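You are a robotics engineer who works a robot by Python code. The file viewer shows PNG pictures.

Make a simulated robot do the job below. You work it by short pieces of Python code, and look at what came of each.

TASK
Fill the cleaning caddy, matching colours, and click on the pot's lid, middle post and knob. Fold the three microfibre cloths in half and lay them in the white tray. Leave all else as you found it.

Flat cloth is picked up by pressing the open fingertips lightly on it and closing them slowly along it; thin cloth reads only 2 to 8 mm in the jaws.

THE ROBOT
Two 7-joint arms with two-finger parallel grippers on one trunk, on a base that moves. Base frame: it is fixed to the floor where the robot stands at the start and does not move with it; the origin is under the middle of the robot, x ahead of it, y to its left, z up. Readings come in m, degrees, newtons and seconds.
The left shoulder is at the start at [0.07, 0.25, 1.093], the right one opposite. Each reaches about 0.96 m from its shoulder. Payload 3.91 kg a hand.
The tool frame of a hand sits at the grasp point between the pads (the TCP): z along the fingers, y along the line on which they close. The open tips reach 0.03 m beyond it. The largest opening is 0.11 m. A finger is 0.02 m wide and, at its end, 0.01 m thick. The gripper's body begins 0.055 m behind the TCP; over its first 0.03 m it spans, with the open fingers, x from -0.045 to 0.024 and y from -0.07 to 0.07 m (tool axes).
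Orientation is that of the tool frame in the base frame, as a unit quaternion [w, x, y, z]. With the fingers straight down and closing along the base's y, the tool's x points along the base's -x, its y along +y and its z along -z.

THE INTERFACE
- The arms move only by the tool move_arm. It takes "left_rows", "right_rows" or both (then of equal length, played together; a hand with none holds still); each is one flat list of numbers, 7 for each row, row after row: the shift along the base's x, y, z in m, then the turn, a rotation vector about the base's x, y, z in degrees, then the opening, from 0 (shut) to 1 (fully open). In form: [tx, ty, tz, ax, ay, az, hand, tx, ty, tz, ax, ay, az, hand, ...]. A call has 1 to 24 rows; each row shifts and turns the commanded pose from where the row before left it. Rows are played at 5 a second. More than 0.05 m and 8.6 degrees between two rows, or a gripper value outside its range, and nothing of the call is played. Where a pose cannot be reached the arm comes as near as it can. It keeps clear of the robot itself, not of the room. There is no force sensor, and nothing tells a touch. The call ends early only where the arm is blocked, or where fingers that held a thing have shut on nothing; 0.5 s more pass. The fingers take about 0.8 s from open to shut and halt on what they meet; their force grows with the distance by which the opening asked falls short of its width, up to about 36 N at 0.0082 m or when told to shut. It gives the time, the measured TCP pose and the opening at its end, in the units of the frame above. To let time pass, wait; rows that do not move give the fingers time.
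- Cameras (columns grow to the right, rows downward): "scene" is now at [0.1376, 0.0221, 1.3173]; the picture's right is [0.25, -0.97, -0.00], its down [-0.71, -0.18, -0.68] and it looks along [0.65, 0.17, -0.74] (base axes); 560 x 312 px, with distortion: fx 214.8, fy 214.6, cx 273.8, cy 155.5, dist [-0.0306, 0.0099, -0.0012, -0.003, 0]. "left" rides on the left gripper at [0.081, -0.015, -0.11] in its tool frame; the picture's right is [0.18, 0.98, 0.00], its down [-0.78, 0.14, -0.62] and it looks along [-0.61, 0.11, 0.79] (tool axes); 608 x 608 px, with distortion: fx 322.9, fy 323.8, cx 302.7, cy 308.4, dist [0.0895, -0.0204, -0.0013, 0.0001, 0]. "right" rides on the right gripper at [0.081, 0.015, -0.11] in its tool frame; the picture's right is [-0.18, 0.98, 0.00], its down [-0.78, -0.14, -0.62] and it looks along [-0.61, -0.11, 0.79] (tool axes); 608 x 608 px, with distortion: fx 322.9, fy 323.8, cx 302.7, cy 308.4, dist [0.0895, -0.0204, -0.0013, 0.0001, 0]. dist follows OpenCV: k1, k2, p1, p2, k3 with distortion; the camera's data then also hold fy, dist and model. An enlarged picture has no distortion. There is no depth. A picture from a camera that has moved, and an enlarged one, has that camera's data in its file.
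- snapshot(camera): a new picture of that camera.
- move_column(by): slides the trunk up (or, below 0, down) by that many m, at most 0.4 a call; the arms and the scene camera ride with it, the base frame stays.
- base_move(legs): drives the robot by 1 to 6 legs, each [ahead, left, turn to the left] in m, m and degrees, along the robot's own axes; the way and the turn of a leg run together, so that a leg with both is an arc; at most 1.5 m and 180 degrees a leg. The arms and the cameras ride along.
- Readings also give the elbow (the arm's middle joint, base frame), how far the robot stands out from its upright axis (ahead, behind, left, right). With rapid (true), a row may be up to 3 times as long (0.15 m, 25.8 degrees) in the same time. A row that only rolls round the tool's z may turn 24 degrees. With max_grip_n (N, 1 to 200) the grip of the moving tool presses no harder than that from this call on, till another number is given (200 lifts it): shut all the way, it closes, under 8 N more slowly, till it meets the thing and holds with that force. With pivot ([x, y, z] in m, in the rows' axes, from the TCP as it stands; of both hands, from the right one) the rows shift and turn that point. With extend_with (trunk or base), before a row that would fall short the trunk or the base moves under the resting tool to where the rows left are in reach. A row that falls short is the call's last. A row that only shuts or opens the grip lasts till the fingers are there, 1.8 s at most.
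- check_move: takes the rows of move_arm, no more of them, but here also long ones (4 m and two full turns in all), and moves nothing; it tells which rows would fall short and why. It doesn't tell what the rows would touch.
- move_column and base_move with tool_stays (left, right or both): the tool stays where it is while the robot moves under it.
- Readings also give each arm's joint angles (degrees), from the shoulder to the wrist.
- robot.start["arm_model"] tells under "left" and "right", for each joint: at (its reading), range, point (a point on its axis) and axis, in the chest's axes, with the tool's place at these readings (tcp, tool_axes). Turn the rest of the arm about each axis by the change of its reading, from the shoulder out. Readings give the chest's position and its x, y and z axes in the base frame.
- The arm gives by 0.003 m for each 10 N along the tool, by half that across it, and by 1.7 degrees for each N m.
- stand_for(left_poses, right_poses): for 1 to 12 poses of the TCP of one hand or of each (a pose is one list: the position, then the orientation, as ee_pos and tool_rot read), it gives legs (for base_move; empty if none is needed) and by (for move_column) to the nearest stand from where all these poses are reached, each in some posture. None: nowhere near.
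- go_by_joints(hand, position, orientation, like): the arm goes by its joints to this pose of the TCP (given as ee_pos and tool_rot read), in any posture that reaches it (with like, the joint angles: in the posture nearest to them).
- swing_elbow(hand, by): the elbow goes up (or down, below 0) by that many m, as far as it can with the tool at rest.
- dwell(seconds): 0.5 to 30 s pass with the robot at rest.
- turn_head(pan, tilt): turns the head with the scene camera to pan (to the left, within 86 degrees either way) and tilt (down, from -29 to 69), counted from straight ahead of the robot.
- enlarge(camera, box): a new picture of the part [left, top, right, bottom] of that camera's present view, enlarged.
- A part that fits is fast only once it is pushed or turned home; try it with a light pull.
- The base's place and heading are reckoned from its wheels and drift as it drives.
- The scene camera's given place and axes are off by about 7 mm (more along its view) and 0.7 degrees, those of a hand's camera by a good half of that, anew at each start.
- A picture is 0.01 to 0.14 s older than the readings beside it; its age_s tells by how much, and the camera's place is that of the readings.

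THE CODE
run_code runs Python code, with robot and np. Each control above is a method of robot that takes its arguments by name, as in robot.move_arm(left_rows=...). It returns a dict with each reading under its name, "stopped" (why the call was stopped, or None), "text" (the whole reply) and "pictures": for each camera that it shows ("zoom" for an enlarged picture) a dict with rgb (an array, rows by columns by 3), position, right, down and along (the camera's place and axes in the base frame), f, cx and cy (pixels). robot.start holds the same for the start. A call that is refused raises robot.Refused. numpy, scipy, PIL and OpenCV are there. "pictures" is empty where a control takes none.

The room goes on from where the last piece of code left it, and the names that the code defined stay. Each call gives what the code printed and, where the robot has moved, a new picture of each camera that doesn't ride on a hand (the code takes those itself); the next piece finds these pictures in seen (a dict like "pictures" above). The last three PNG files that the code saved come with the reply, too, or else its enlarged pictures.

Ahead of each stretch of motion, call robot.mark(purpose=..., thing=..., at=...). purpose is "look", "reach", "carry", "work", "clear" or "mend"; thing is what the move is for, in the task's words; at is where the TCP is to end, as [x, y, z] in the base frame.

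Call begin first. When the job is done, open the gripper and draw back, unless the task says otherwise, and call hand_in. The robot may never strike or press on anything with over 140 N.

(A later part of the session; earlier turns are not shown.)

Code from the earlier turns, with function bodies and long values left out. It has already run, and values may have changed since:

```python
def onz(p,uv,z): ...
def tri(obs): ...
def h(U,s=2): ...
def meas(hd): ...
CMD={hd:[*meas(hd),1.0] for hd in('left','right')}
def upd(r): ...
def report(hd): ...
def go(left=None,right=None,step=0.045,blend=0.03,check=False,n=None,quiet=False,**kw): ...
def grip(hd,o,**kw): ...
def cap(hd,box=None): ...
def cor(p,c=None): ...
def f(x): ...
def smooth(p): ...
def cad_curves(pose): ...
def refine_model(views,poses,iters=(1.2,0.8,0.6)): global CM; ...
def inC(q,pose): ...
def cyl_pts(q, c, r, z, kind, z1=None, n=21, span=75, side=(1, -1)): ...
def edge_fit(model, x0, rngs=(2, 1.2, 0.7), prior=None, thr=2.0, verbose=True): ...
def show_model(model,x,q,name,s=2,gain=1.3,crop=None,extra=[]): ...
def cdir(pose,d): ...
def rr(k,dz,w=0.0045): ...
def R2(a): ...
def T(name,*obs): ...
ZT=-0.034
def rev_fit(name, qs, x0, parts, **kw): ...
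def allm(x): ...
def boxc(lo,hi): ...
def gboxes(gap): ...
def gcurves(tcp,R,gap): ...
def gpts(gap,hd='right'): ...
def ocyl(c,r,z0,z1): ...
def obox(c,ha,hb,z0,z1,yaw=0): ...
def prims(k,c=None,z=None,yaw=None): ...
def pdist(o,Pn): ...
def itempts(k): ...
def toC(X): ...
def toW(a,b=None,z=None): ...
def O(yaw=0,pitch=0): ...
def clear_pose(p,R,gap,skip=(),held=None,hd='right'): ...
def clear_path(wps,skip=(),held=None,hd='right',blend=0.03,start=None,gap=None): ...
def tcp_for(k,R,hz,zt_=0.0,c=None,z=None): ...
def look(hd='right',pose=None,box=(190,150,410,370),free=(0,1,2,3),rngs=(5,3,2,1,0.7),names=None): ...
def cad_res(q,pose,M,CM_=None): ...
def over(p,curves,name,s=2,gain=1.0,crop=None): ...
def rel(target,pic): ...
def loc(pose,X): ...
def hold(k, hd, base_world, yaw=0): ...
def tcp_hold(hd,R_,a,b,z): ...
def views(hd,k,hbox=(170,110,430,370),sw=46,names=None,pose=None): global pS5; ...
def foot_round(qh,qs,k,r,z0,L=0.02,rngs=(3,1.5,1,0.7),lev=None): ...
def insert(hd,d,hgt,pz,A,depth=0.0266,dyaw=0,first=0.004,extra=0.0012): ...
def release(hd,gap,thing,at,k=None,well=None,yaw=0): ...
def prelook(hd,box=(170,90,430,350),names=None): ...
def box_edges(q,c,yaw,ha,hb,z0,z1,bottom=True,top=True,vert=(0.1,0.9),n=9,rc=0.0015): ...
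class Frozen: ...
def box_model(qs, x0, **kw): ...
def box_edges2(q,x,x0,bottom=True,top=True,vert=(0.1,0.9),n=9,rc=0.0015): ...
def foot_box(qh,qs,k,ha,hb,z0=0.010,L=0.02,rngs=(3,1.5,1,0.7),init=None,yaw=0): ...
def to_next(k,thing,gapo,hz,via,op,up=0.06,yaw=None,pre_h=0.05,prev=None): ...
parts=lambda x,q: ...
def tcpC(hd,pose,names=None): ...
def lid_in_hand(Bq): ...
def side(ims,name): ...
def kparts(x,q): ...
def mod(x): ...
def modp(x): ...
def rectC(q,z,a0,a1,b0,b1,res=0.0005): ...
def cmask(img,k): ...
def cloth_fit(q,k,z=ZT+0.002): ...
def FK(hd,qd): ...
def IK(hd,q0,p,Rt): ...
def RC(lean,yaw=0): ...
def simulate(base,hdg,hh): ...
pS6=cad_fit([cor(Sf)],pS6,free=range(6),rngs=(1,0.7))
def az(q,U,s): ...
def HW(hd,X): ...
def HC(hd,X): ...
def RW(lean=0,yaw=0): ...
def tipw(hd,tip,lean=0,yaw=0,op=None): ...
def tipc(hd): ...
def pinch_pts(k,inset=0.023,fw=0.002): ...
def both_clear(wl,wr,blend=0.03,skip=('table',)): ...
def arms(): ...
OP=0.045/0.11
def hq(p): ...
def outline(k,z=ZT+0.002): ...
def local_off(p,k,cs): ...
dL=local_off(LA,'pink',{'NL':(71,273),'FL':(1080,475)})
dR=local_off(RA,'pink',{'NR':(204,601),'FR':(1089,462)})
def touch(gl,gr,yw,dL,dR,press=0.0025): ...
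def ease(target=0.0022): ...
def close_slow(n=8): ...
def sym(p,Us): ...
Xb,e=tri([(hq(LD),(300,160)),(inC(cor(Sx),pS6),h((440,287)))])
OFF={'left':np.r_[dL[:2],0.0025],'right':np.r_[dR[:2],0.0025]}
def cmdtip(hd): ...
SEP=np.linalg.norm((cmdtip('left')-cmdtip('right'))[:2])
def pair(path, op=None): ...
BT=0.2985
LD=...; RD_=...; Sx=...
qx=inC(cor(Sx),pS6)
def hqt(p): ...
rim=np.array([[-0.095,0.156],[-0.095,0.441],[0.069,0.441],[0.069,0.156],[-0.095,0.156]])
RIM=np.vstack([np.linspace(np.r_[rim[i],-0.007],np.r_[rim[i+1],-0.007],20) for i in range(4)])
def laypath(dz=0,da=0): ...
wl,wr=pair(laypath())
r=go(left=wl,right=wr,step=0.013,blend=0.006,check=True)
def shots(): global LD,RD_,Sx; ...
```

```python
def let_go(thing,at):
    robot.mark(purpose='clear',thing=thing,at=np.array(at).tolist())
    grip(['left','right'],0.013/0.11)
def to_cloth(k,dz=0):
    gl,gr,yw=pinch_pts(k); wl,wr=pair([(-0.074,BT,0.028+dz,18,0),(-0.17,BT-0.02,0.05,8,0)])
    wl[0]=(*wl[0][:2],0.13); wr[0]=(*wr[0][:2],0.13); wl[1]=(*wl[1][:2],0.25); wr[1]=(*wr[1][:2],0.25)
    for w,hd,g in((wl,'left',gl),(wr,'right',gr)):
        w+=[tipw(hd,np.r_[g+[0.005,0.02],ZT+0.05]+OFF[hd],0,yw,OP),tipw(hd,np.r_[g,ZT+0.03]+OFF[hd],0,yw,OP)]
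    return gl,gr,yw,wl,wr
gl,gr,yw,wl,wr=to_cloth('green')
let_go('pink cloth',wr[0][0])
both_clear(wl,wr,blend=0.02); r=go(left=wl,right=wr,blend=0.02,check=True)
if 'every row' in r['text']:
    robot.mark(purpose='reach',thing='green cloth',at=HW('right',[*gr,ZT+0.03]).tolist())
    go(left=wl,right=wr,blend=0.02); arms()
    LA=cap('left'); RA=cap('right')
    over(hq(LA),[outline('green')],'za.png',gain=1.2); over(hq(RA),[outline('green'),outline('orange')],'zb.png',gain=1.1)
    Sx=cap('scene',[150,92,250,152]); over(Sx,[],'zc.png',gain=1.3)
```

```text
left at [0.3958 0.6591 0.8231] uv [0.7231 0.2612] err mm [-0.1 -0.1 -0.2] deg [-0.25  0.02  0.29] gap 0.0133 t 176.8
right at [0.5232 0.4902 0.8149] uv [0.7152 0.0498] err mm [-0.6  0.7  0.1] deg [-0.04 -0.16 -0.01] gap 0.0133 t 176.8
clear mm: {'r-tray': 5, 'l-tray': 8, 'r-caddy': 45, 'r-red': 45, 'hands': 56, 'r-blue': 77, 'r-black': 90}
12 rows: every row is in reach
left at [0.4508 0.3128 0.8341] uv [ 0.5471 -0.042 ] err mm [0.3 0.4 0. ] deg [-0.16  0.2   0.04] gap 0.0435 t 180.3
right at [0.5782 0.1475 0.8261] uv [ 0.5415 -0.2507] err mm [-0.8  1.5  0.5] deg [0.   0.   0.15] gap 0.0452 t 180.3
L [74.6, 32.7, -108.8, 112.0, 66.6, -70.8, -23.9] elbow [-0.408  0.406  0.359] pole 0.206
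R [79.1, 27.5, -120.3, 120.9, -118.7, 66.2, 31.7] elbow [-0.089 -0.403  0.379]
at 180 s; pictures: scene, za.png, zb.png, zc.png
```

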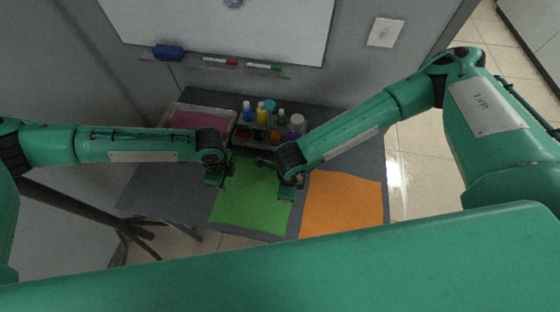

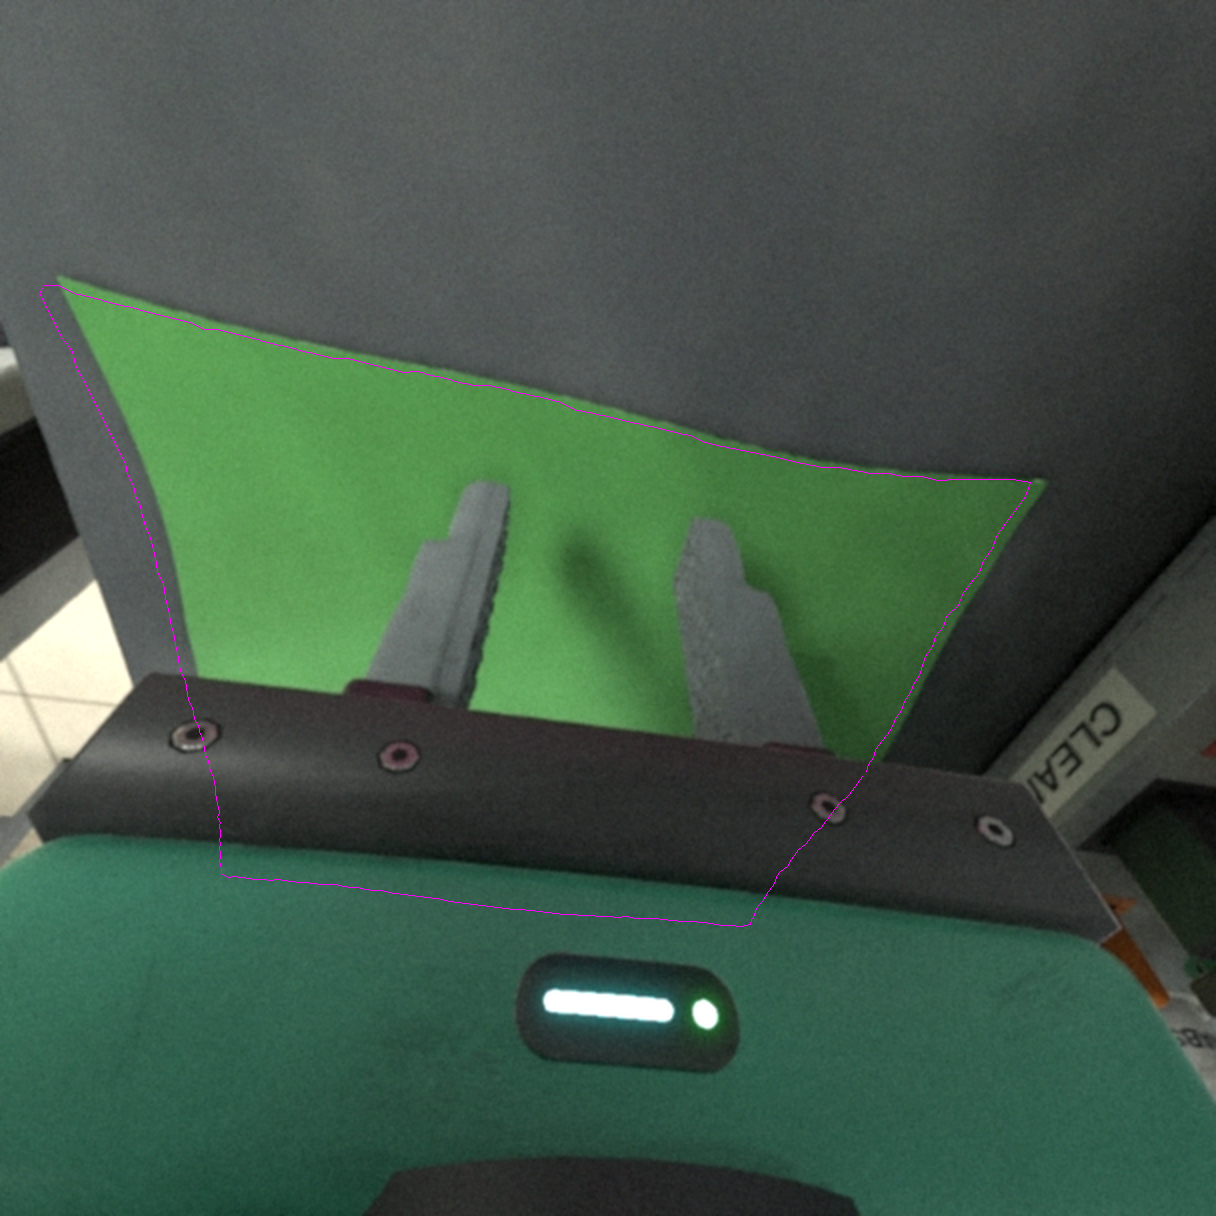

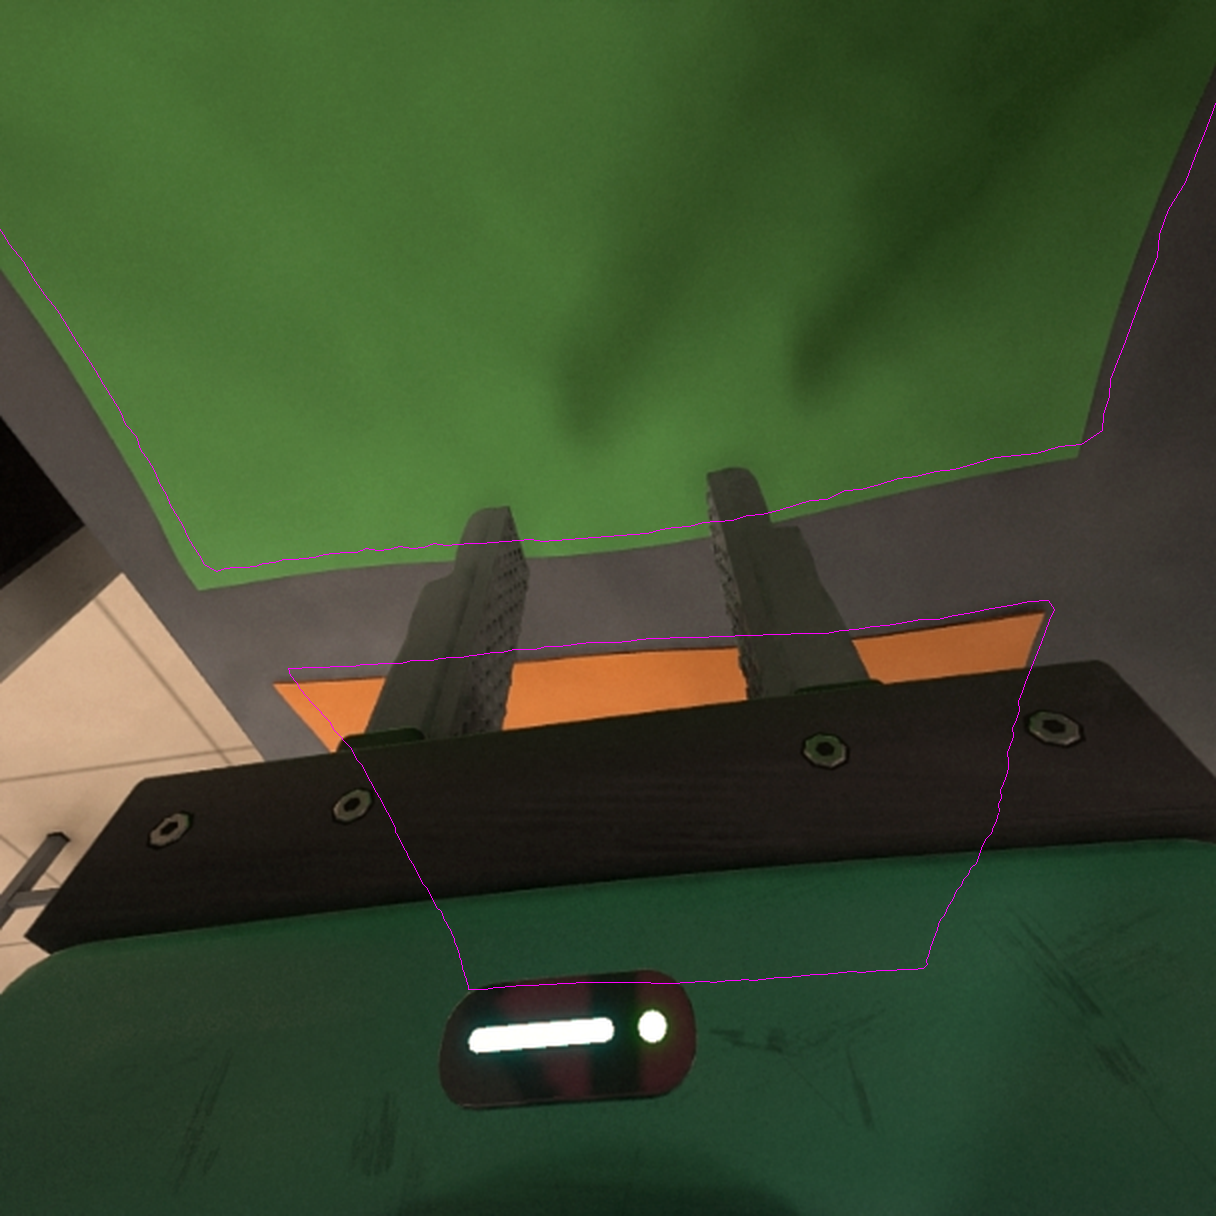

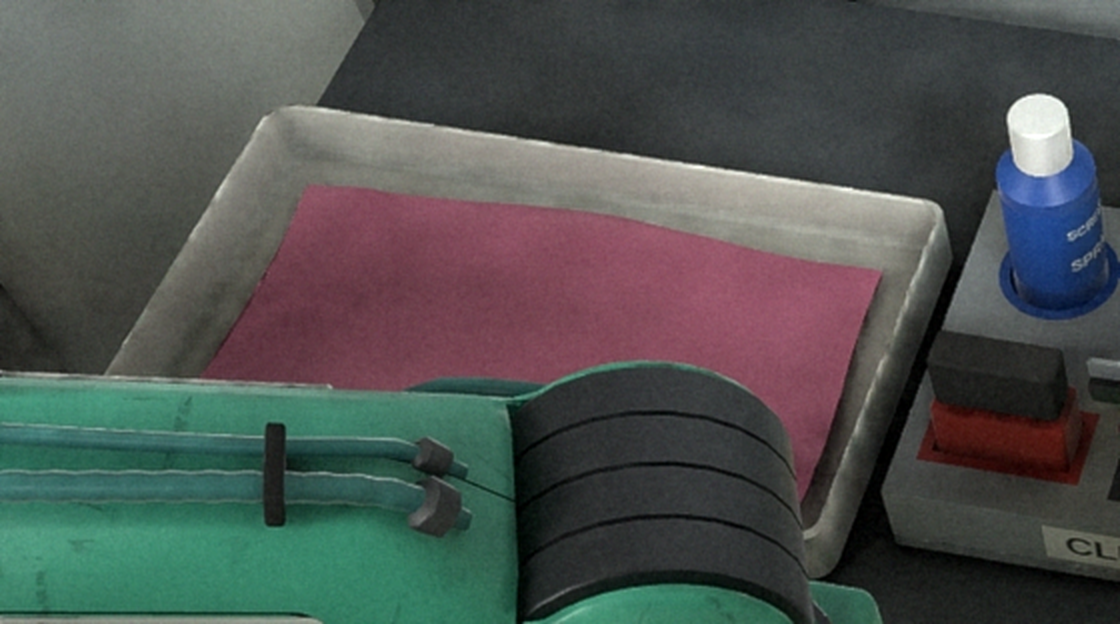

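```python
dL=local_off(LA,'green',{'NL':(56,275),'FL':(1047,481)}); dR=local_off(RA,'green',{'NR':(199,590),'FR':(1079,457)})
print(dL,dR)
print(gl,gr,yw)
```

```text
left cloth offset mm [ 3.4  2.3 -1.4] res [-0.3  1.2  0.2 -1.4] tip [-0.2449  0.1017 -0.0015]
right cloth offset mm [-5.4 -3.9  3. ] res [-0.  -0.1  0.   0.1] tip [-0.2492 -0.1089 -0.001 ]
[ 0.0034  0.0023 -0.0014] [-0.0054 -0.0039  0.003 ]
[-0.2496  0.0995] [-0.2471 -0.1074] 0.6989628165837257
at 180 s; pictures: none, as the robot has not moved
```

```python
dL=np.array([0.0039,0.0022,0.0025]); dR=np.array([-0.0045,-0.0036,0.0025])
robot.mark(purpose='reach',thing='green microfibre cloth',at=(CMD['right'][0]+[0,0,-0.03]).tolist())
touch(gl,gr,yw,dL,dR)
print(tipc('left'),tipc('right'),cmdtip('left'),cmdtip('right'))
shots()
```

```text
left at [0.4501 0.3115 0.8055] uv [ 0.5457 -0.0426] err mm [ 0.2 -0.4  1.9] deg [-0.06  0.15  0.15] gap 0.0432 t 181.6
right at [0.5775 0.1435 0.7989] uv [ 0.5384 -0.2533] err mm [-1.   0.6  4.3] deg [-0.06  0.15  0.15] gap 0.0449 t 181.6
[-0.2462  0.1012 -0.0301] [-0.2523 -0.1115 -0.0282] [-0.2503  0.0996 -0.0345] [-0.2494 -0.1096 -0.035 ]
at 182 s; pictures: scene, za.png, zc.png
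```

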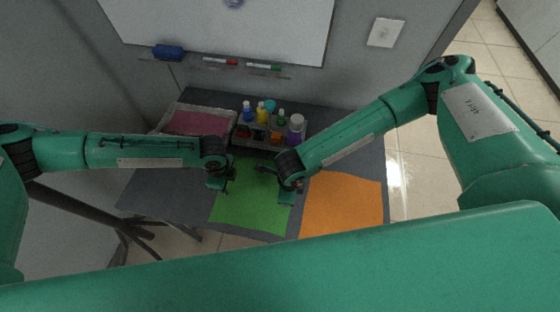

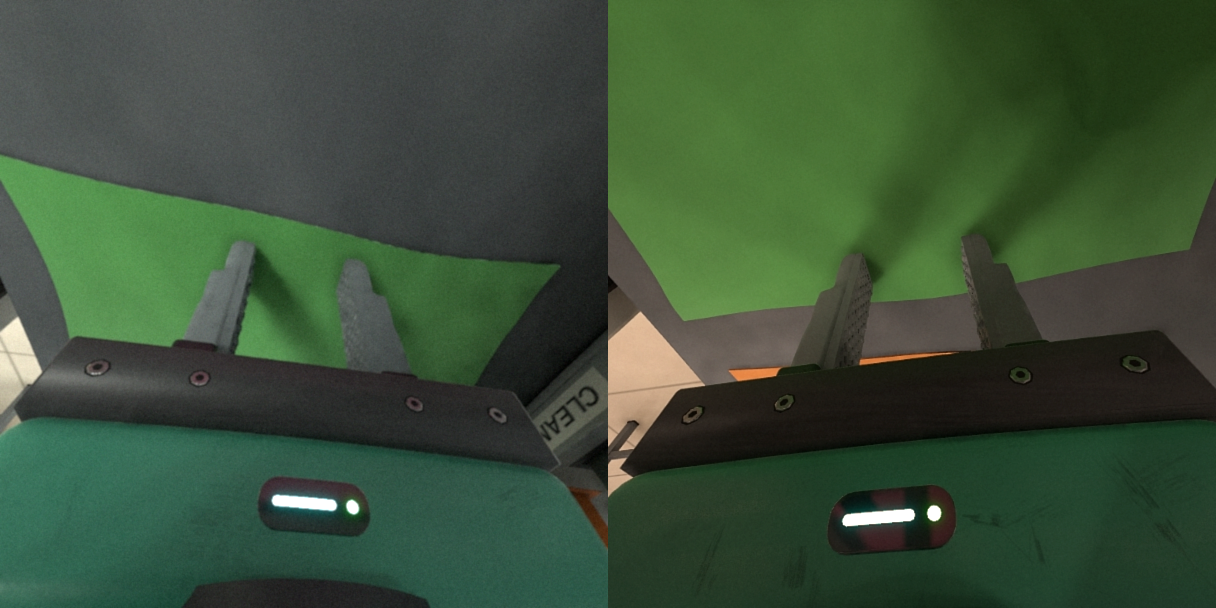

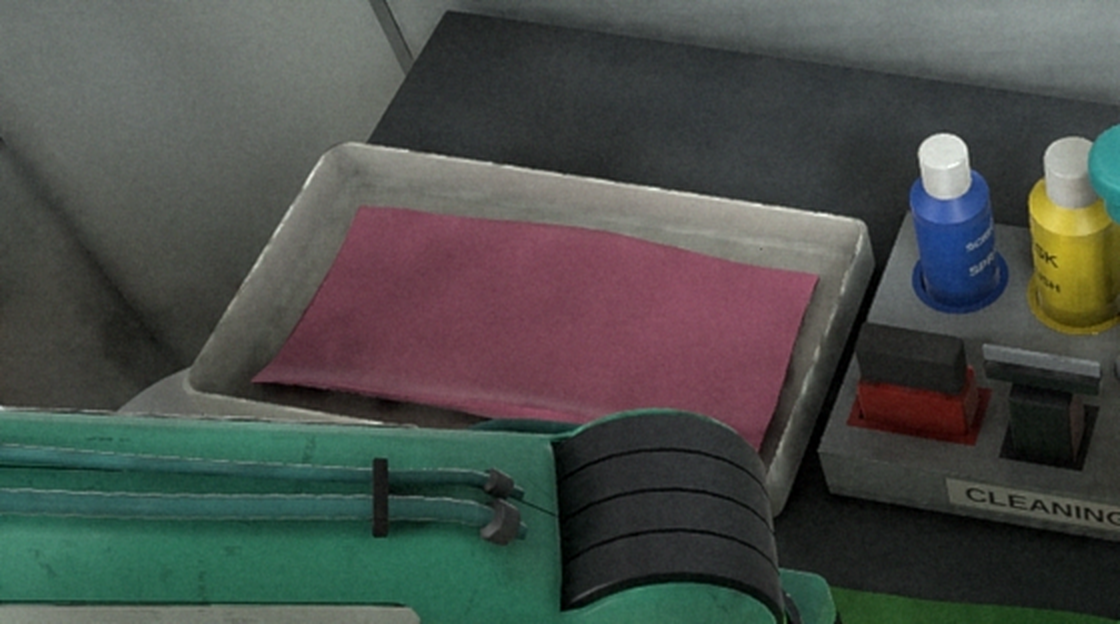

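```python
def close_ease(n=4,target=0.0024):
    rows={}
    for hd in('left','right'):
        e=(meas(hd)[0][2]-CMD[hd][0][2])-target
        e=e if abs(e)>0.001 else 0.0
        o=np.linspace(CMD[hd][2],0,n+1)[1:]
        M=np.c_[np.zeros((n+1,6)),np.r_[o,0]]; M[0,2]=e; rows[hd]=M.ravel().tolist(); CMD[hd][0]=CMD[hd][0]+[0,0,e]
    r=upd(robot.move_arm(left_rows=rows['left'],right_rows=rows['right'],max_grip_n=200)); print(r['stopped'])
    for hd in('left','right'): CMD[hd][2]=0.0; report(hd)
robot.mark(purpose='work',thing='green microfibre cloth',at=CMD['right'][0].tolist())
close_ease(5)
shots()
```

```text
None
left at [0.451  0.3117 0.8055] uv [ 0.5465 -0.043 ] err mm [ 1.1 -0.2  1.9] deg [ 0.16 -0.2  -0.11] gap 0.0024 t 188.4
right at [0.5763 0.1429 0.7988] uv [ 0.5371 -0.253 ] err mm [-2.2  0.   2.3] deg [-0.3  -0.11  0.3 ] gap 0.0024 t 188.4
at 188 s; pictures: scene, za.png, zc.png
```

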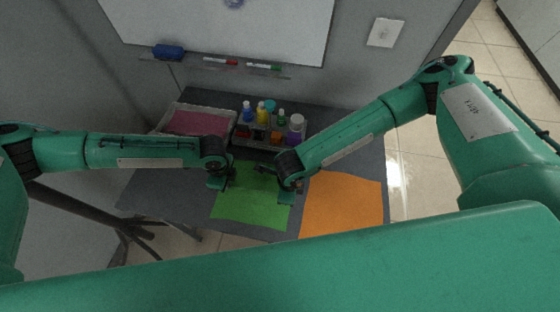

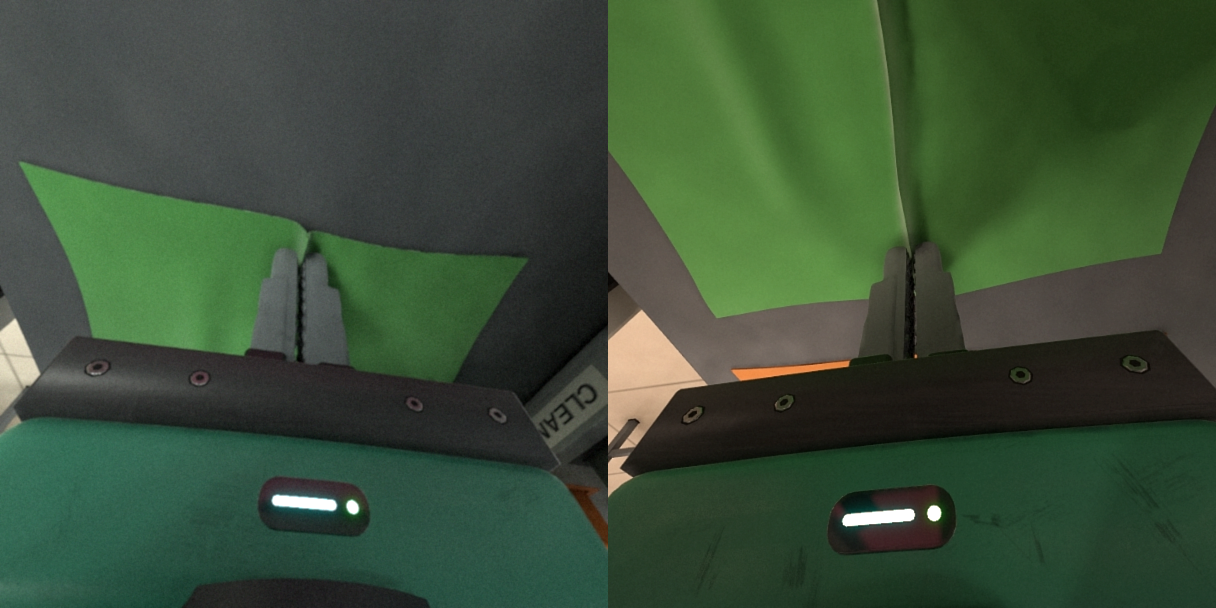

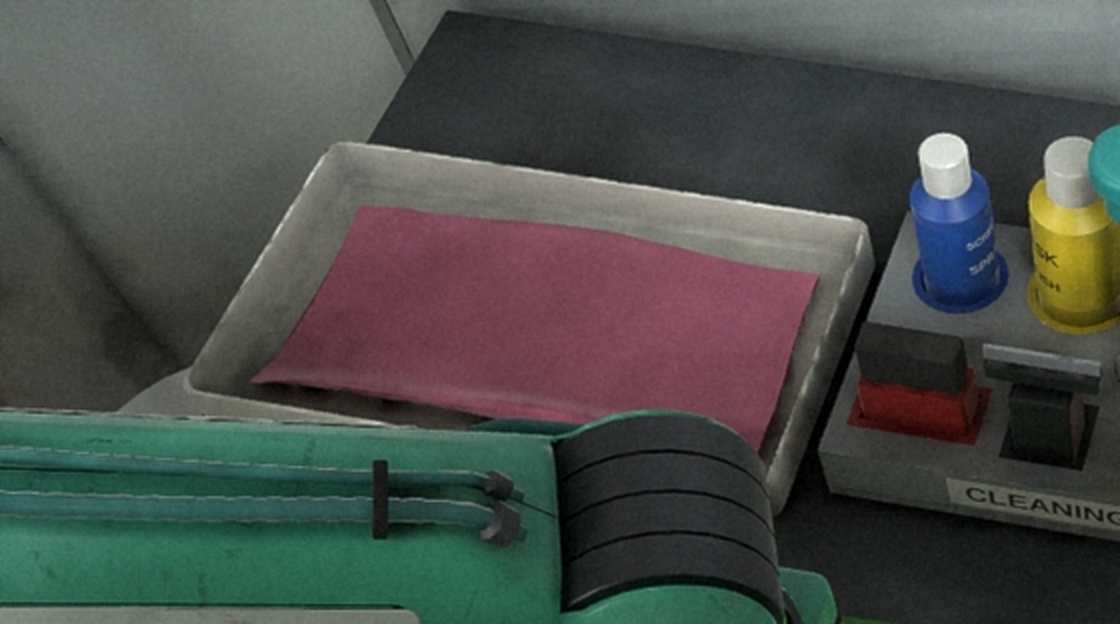

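```python
sym(LD,[(20,162),(526,259)]); sym(RD_,[(717-608,317),(1162-608,253)])
OFF={'left':np.r_[dL[:2],0.0025],'right':np.r_[dR[:2],0.0025]}
SEP=np.linalg.norm((cmdtip('left')-cmdtip('right'))[:2]); print(SEP,cmdtip('left'),cmdtip('right'))
mid=(cmdtip('left')+cmdtip('right'))/2
P1=[(mid[0],mid[1],0.06,0,yw),(mid[0],mid[1],0.118,0,yw)]
wl,wr=pair(P1); both_clear(wl,wr); go(left=wl,right=wr,step=0.018,check=True)
P2=P1+[(-0.235,0.10,0.130,2,0),(-0.20,BT-0.03,0.130,6,0),(-0.15,BT,0.130,10,0),(0.043,BT,0.130,38,0)]
wl,wr=pair(P2); both_clear(wl,wr); go(left=wl,right=wr,step=0.022,check=True)
arms()
```

```text
left corner distances [-112.8  105.8]
right corner distances [-109.6  110.9]
0.20850965317961015 [-0.2499  0.0994 -0.0345] [-0.2474 -0.1091 -0.0331]
clear mm: {'hands': 58, 'l-tray': 109, 'l-caddy': 122, 'r-caddy': 128, 'l-black': 129, 'l-red': 135, 'r-purple': 136}
11 rows: every row is in reach
clear mm: {'hands': 57, 'l-ledge': 71, 'r-ledge': 80, 'r-blue': 84, 'r-red': 101, 'l-tray': 109, 'l-caddy': 122}
33 rows: every row is in reach
L [71.9, 31.8, -109.7, 109.4, 63.7, -68.9, -24.2] elbow [-0.409  0.401  0.342] pole 0.212
R [76.6, 26.5, -121.9, 118.5, -121.2, 64.7, 31.9] elbow [-0.091 -0.398  0.362]
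at 188 s; pictures: scene
```

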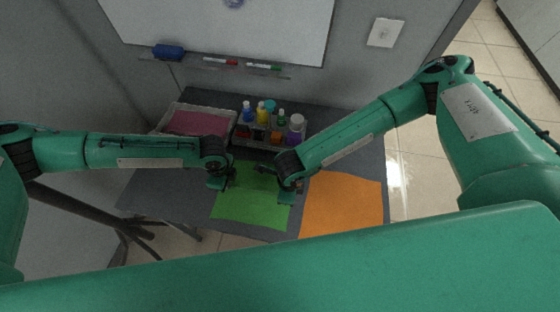

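```python
wl,wr=pair(P1)
robot.mark(purpose='work',thing='green microfibre cloth',at=wr[-1][0].tolist())
go(left=wl,right=wr,step=0.018)
LD=cap('left'); RD_=cap('right'); side([over(LD,[],None,s=1,gain=1.2),over(RD_,[],None,s=1,gain=1.2)],'za.png')
Sx=cap('scene',[180,130,330,230]); over(Sx,[],'zc.png',gain=1.2); arms()
```

```text
left at [0.4505 0.3124 0.9565] uv [ 0.5466 -0.0422] err mm [0.6 0.5 0.4] deg [-0.26 -0.01 -0.21] gap 0.0024 t 191.0
right at [0.5776 0.1436 0.9485] uv [ 0.5386 -0.2533] err mm [-0.9  0.7  0.9] deg [-0.2  -0.16  0.15] gap 0.0024 t 191.0
L [85.0, 35.8, -101.6, 120.7, 78.8, -79.5, -23.3] elbow [-0.413  0.423  0.422] pole 0.189
R [91.7, 30.4, -112.8, 131.1, -103.8, 72.8, 31.9] elbow [-0.083 -0.419  0.458]
at 192 s; pictures: scene, za.png, zc.png
```

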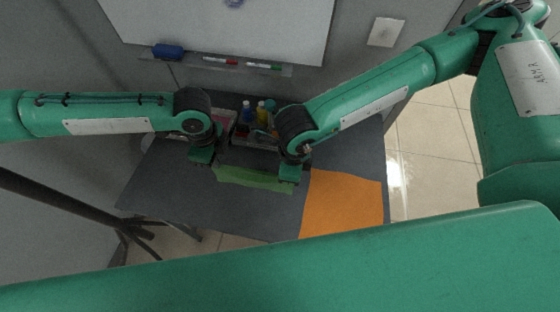

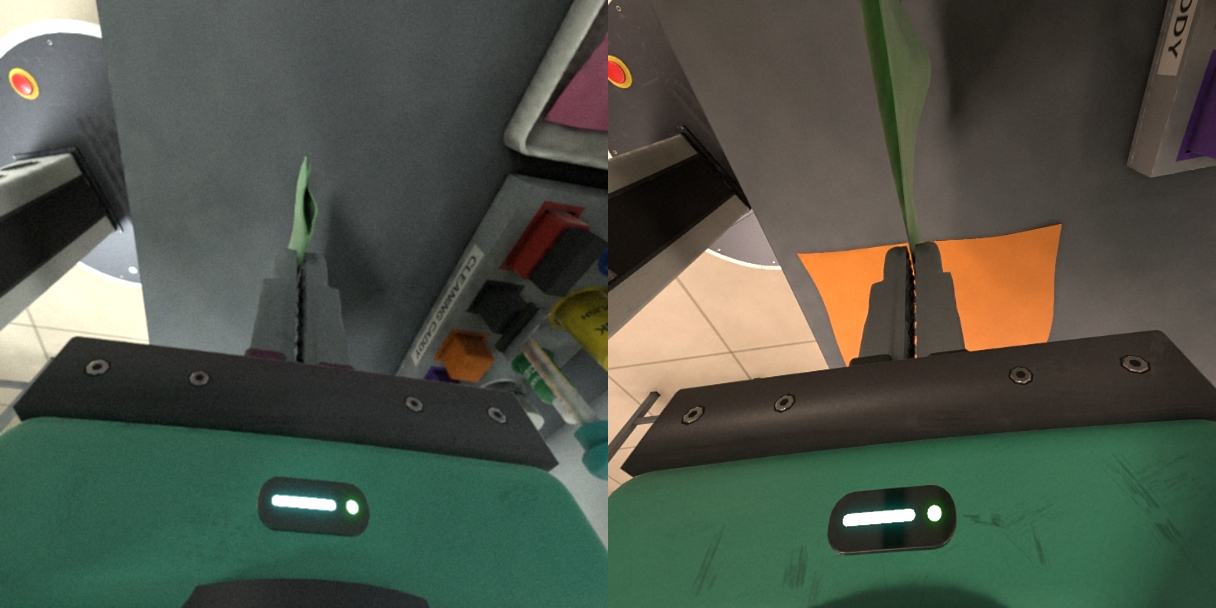

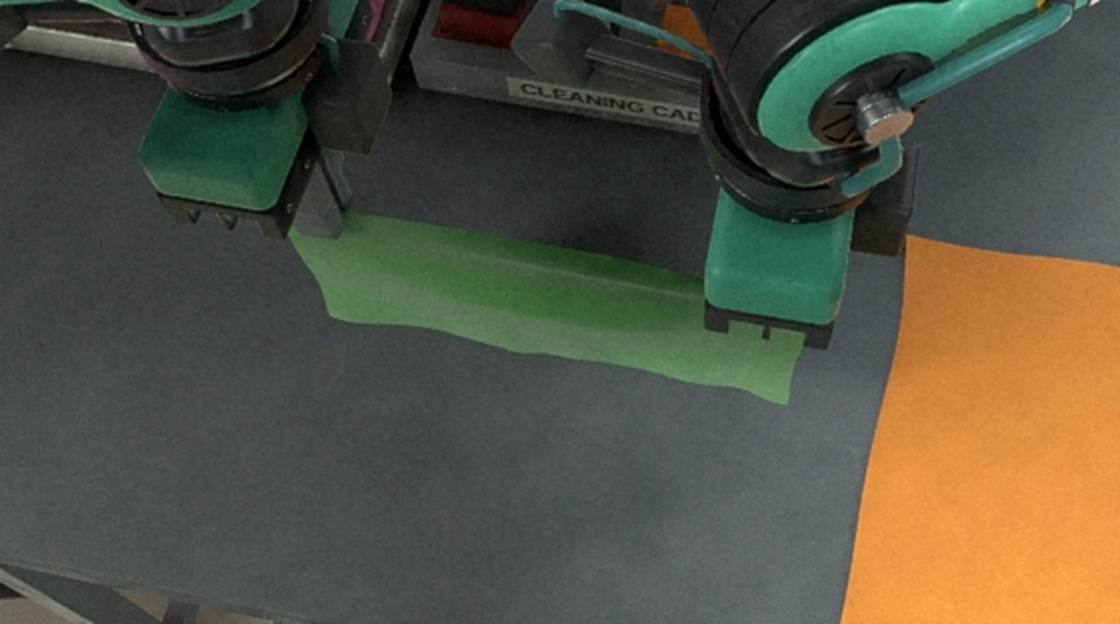

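```python
P2=[(-0.235,0.10,0.130,2,0),(-0.20,BT-0.03,0.130,6,0),(-0.15,BT,0.130,10,0),(0.043,BT,0.130,38,0)]
wl,wr=pair(P2)
robot.mark(purpose='carry',thing='green microfibre cloth',at=wr[-1][0].tolist())
go(left=wl,right=wr,step=0.022,blend=0.05)
shots(); arms()
```

```text
left at [0.4715 0.7208 0.9614] uv [0.8207 0.2613] err mm [-0.1  0.4 -0.3] deg [-0.26  0.06  0.15] gap 0.0024 t 199.1
right at [0.5964 0.5503 0.9539] uv [0.8099 0.0502] err mm [-1.8  0.6  0.7] deg [-0.31 -0.04  0.12] gap 0.0024 t 199.1
L [80.1, 41.6, -94.4, 71.4, 76.3, -40.1, -74.1] elbow [-0.449  0.445  0.402] pole 0.17
R [90.8, -9.8, -117.8, 60.0, -115.4, 69.6, 12.3] elbow [-0.141 -0.151  0.453]
at 201 s; pictures: scene, za.png, zc.png
```

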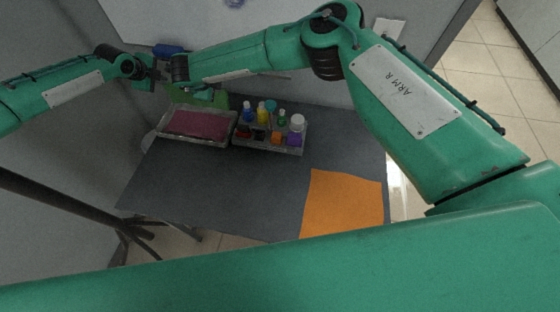

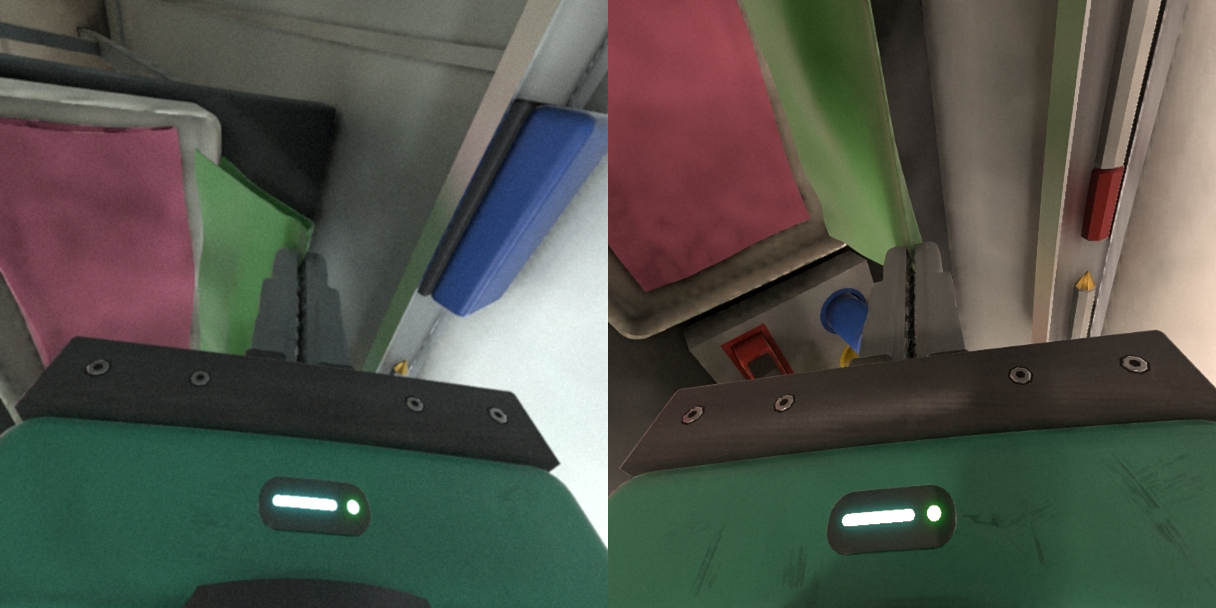

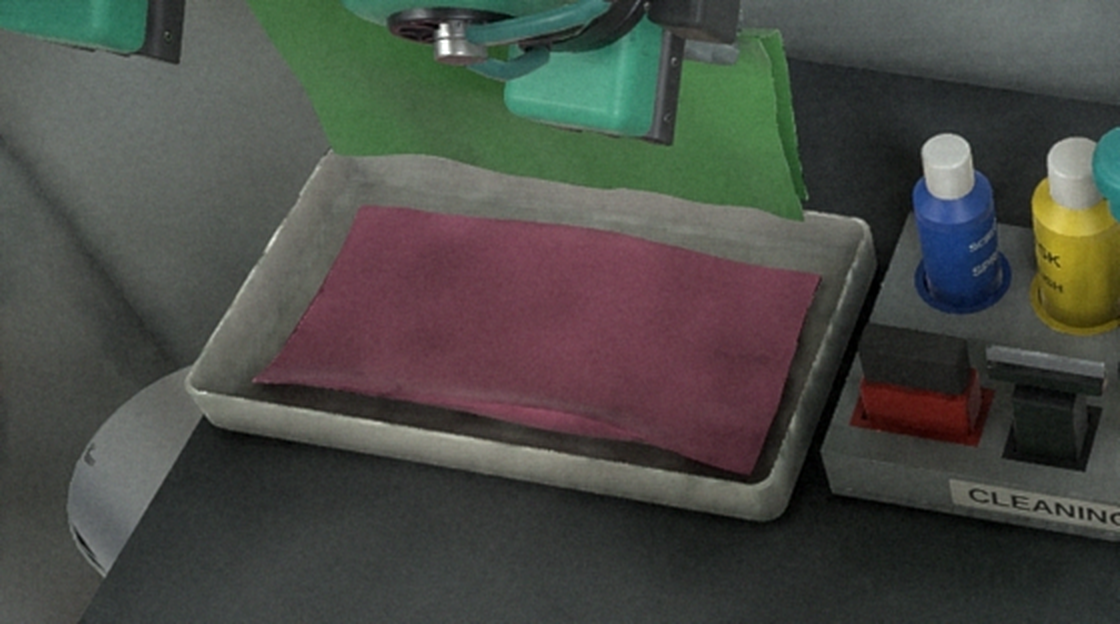

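```python
qs=inC(cor(Sx),pS6); qL=hq(LD); qR=hq(RD_)
print('green BL',tri([(qs,(331,153)),(qL,(197,149))]) if False else '')
```

```text
green BL
at 201 s; pictures: none, as the robot has not moved
```

```python
for nm,o in {'green BL':[(qs,(331,153)),(qL,(197,149))],'green BR':[(qs,(803,220)),(qR,(832-608,235))],'pink FL':[(qs,(359,208)),(qL,(178,128))],'pink FR':[(qs,(820,276)),(qR,(200,217))],'pink NR':[(qs,(752,474)),(qR,(38,290))]}.items():
    print(nm,tri(o))
print('pink on floor', onz(qs,np.array([(359,208),(820,276),(752,474),(252,381),(540,425)],float),-0.028))
print('rim', onz(qs,np.array([(345,143),(868,222),(765,490),(188,385)],float),-0.007))
wl,wr=pair(laypath(0.005,0)); both_clear(wl,wr); go(left=wl,right=wr,step=0.013,blend=0.006,check=True)
```

```text
green BL (array([ 0.1605,  0.3573, -0.2299]), [0.0037, 0.0037])
green BR (array([ 0.3247, -0.1957, -0.5609]), [0.1294, 0.1294])
pink FL (array([ 0.1813,  0.3533, -0.3638]), [0.0038, 0.0038])
pink FR (array([ 0.311 , -0.2094, -0.6855]), [0.1622, 0.1622])
pink NR (array([-0.1113, -0.1375, -0.5201]), [0.1309, 0.1309])
pink on floor [[-0.0471  0.1998 -0.028 ]
 [-0.0372 -0.2392 -0.028 ]
 [-0.238  -0.1975 -0.028 ]
 [-0.24    0.2292 -0.028 ]
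 [-0.2306 -0.0207 -0.028 ]]
rim [[ 0.0114  0.2295 -0.007 ]
 [ 0.0165 -0.2751 -0.007 ]
 [-0.257  -0.2061 -0.007 ]
 [-0.262   0.269  -0.007 ]]
clear mm: {'r-tray': 12, 'l-tray': 17, 'r-caddy': 45, 'r-red': 49, 'hands': 57, 'r-blue': 66, 'l-ledge': 68}
16 rows: every row is in reach
at 205 s; pictures: scene
```

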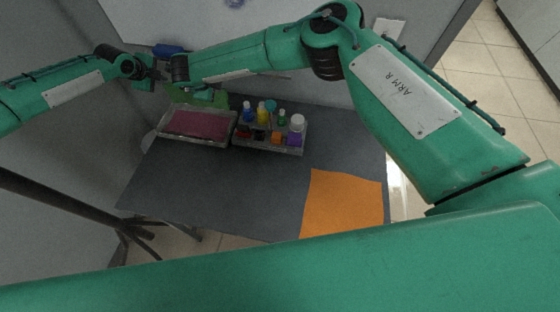

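```python
for nm,o in {'green BL':[(qs,h((331,153))),(qL,(197,149))],'green BR':[(qs,h((803,220))),(qR,(832-608,235))],'pink FL':[(qs,h((359,208))),(qL,(178,128))],'pink FR':[(qs,h((820,276))),(qR,(200,217))],'pink NR':[(qs,h((752,474))),(qR,(38,290))]}.items():
    print(nm,tri(o))
print('pink on floor', onz(qs,h(np.array([(359,208),(820,276),(752,474),(252,381),(540,425)],float)),-0.028))
print('rim', onz(qs,h(np.array([(345,143),(868,222),(765,490),(188,385)],float)),-0.007))
```

```text
green BL (array([0.0479, 0.4266, 0.0104]), [0.0021, 0.0021])
green BR (array([0.0405, 0.175 , 0.0224]), [0.0014, 0.0014])
pink FL (array([ 0.0508,  0.4292, -0.0307]), [0.0038, 0.0038])
pink FR (array([ 0.0436,  0.1767, -0.0238]), [0.0003, 0.0003])
pink NR (array([-0.0787,  0.1713, -0.0234]), [0.0002, 0.0002])
pink on floor [[ 0.0442  0.4271 -0.028 ]
 [ 0.0473  0.1784 -0.028 ]
 [-0.076   0.1733 -0.028 ]
 [-0.0716  0.4293 -0.028 ]
 [-0.0689  0.2819 -0.028 ]]
rim [[ 0.0681  0.437  -0.007 ]
 [ 0.0691  0.1564 -0.007 ]
 [-0.0964  0.1559 -0.007 ]
 [-0.093   0.4411 -0.007 ]]
at 205 s; pictures: none, as the robot has not moved
```

```python
wl,wr=pair(laypath(0.004,-0.001))
robot.mark(purpose='carry',thing='green microfibre cloth',at=wr[-1][0].tolist())
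go(left=wl,right=wr,step=0.013,blend=0.006)
shots(); arms()
```

```text
left at [0.3947 0.6583 0.8273] uv [0.7217 0.2613] err mm [-0.2  0.2  0. ] deg [ 0.08 -0.11  0.16] gap 0.0024 t 209.1
right at [0.5208 0.4881 0.8195] uv [0.712  0.0497] err mm [-0.7  0.7  0.7] deg [ 0.16 -0.    0.03] gap 0.0024 t 209.1
L [73.6, 43.8, -100.9, 73.5, 78.4, -45.7, -74.7] elbow [-0.471  0.449  0.368] pole 0.171
R [77.9, -11.4, -116.0, 58.0, -110.2, 65.9, 11.4] elbow [-0.158 -0.145  0.367]
at 209 s; pictures: scene, za.png, zc.png
```

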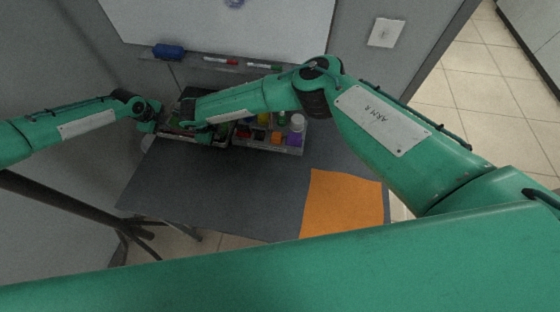

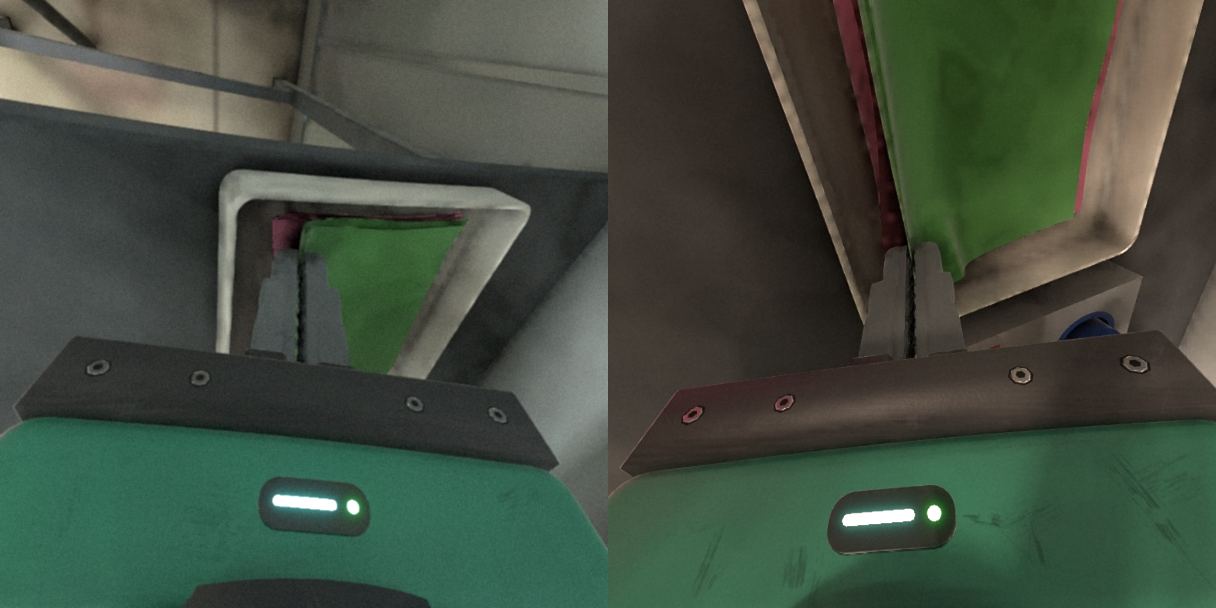

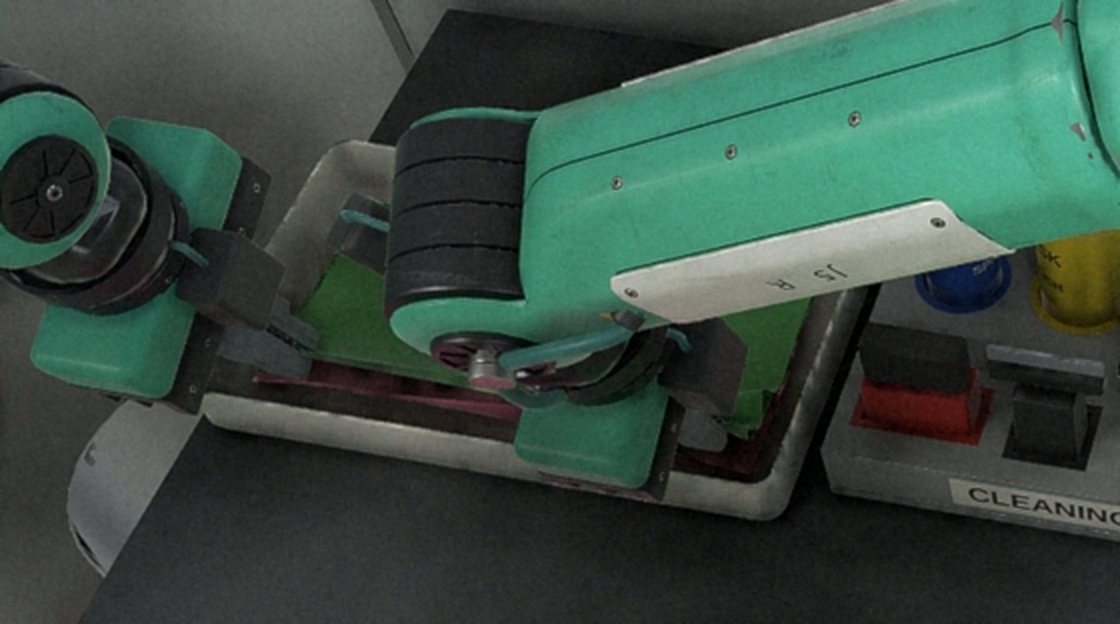

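```python
gl,gr,yw,wl,wr=to_cloth('orange',0.004)
print(gl,gr,yw)
both_clear(wl,wr,blend=0.02); go(left=wl,right=wr,blend=0.02,check=True)
for w in wl: print(HC('left',w[0]),w[2])
for w in wr: print(HC('right',w[0]),w[2])
```

```text
[-0.2449 -0.1952] [-0.2522 -0.4014] -2.0202545156789173
clear mm: {'r-tray': 11, 'l-tray': 15, 'r-caddy': 45, 'r-red': 49, 'hands': 56, 'r-blue': 80, 'r-black': 92}
18 rows: every row is in reach
[-0.0794  0.405   0.063 ] 0.13
[-0.1703  0.385   0.0822] 0.25
[-0.236  -0.173   0.0485] 0.40909090909090906
[-0.241  -0.193   0.0285] 0.40909090909090906
[-0.0878  0.1906  0.063 ] 0.13
[-0.1787  0.1706  0.0822] 0.25
[-0.2517 -0.385   0.0485] 0.40909090909090906
[-0.2567 -0.405   0.0285] 0.40909090909090906
at 209 s; pictures: scene
```

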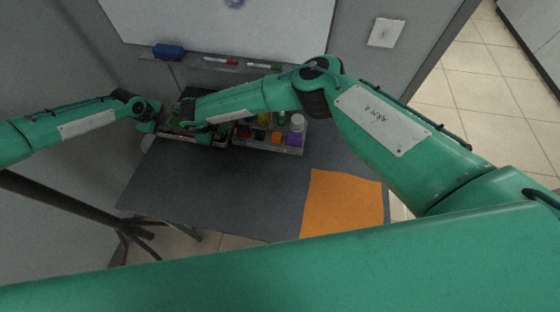

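```python
let_go('green microfibre cloth',wr[0][0])
robot.mark(purpose='reach',thing='orange microfibre cloth',at=wr[-1][0].tolist())
go(left=wl,right=wr,blend=0.02)
LA=cap('left'); RA=cap('right')
over(LA,[],'za.png',gain=1.2); over(RA,[],'zb.png',gain=1.2)
Sx=cap('scene',[140,85,260,160]); over(Sx,[],'zc.png',gain=1.2); arms()
```

```text
left at [0.3959 0.6584 0.827 ] uv [0.7227 0.2606] err mm [ 1.   0.3 -0.3] deg [-0.04 -0.16 -0.01] gap 0.0133 t 210.2
right at [0.521  0.4876 0.819 ] uv [0.7119 0.0492] err mm [-0.5  0.2  0.2] deg [ 0.16 -0.    0.03] gap 0.0133 t 210.2
left at [0.6399 0.0864 0.834 ] uv [ 0.5508 -0.337 ] err mm [ 0.3 -0.1 -0.1] deg [ 0.21 -0.1   0.2 ] gap 0.0439 t 214.9
right at [ 0.7583 -0.0865  0.8263] uv [ 0.5334 -0.5458] err mm [-0.8  0.5  0.7] deg [0.15 0.05 0.1 ] gap 0.0445 t 214.9
L [67.7, -6.8, -105.4, 94.3, 66.2, -80.0, -5.7] elbow [-0.287  0.166  0.301] pole 0.464
R [72.4, 82.1, -124.9, 136.6, -134.8, 59.0, 0.4] elbow [-0.283 -0.713  0.423]
at 215 s; pictures: scene, za.png, zb.png, zc.png
```

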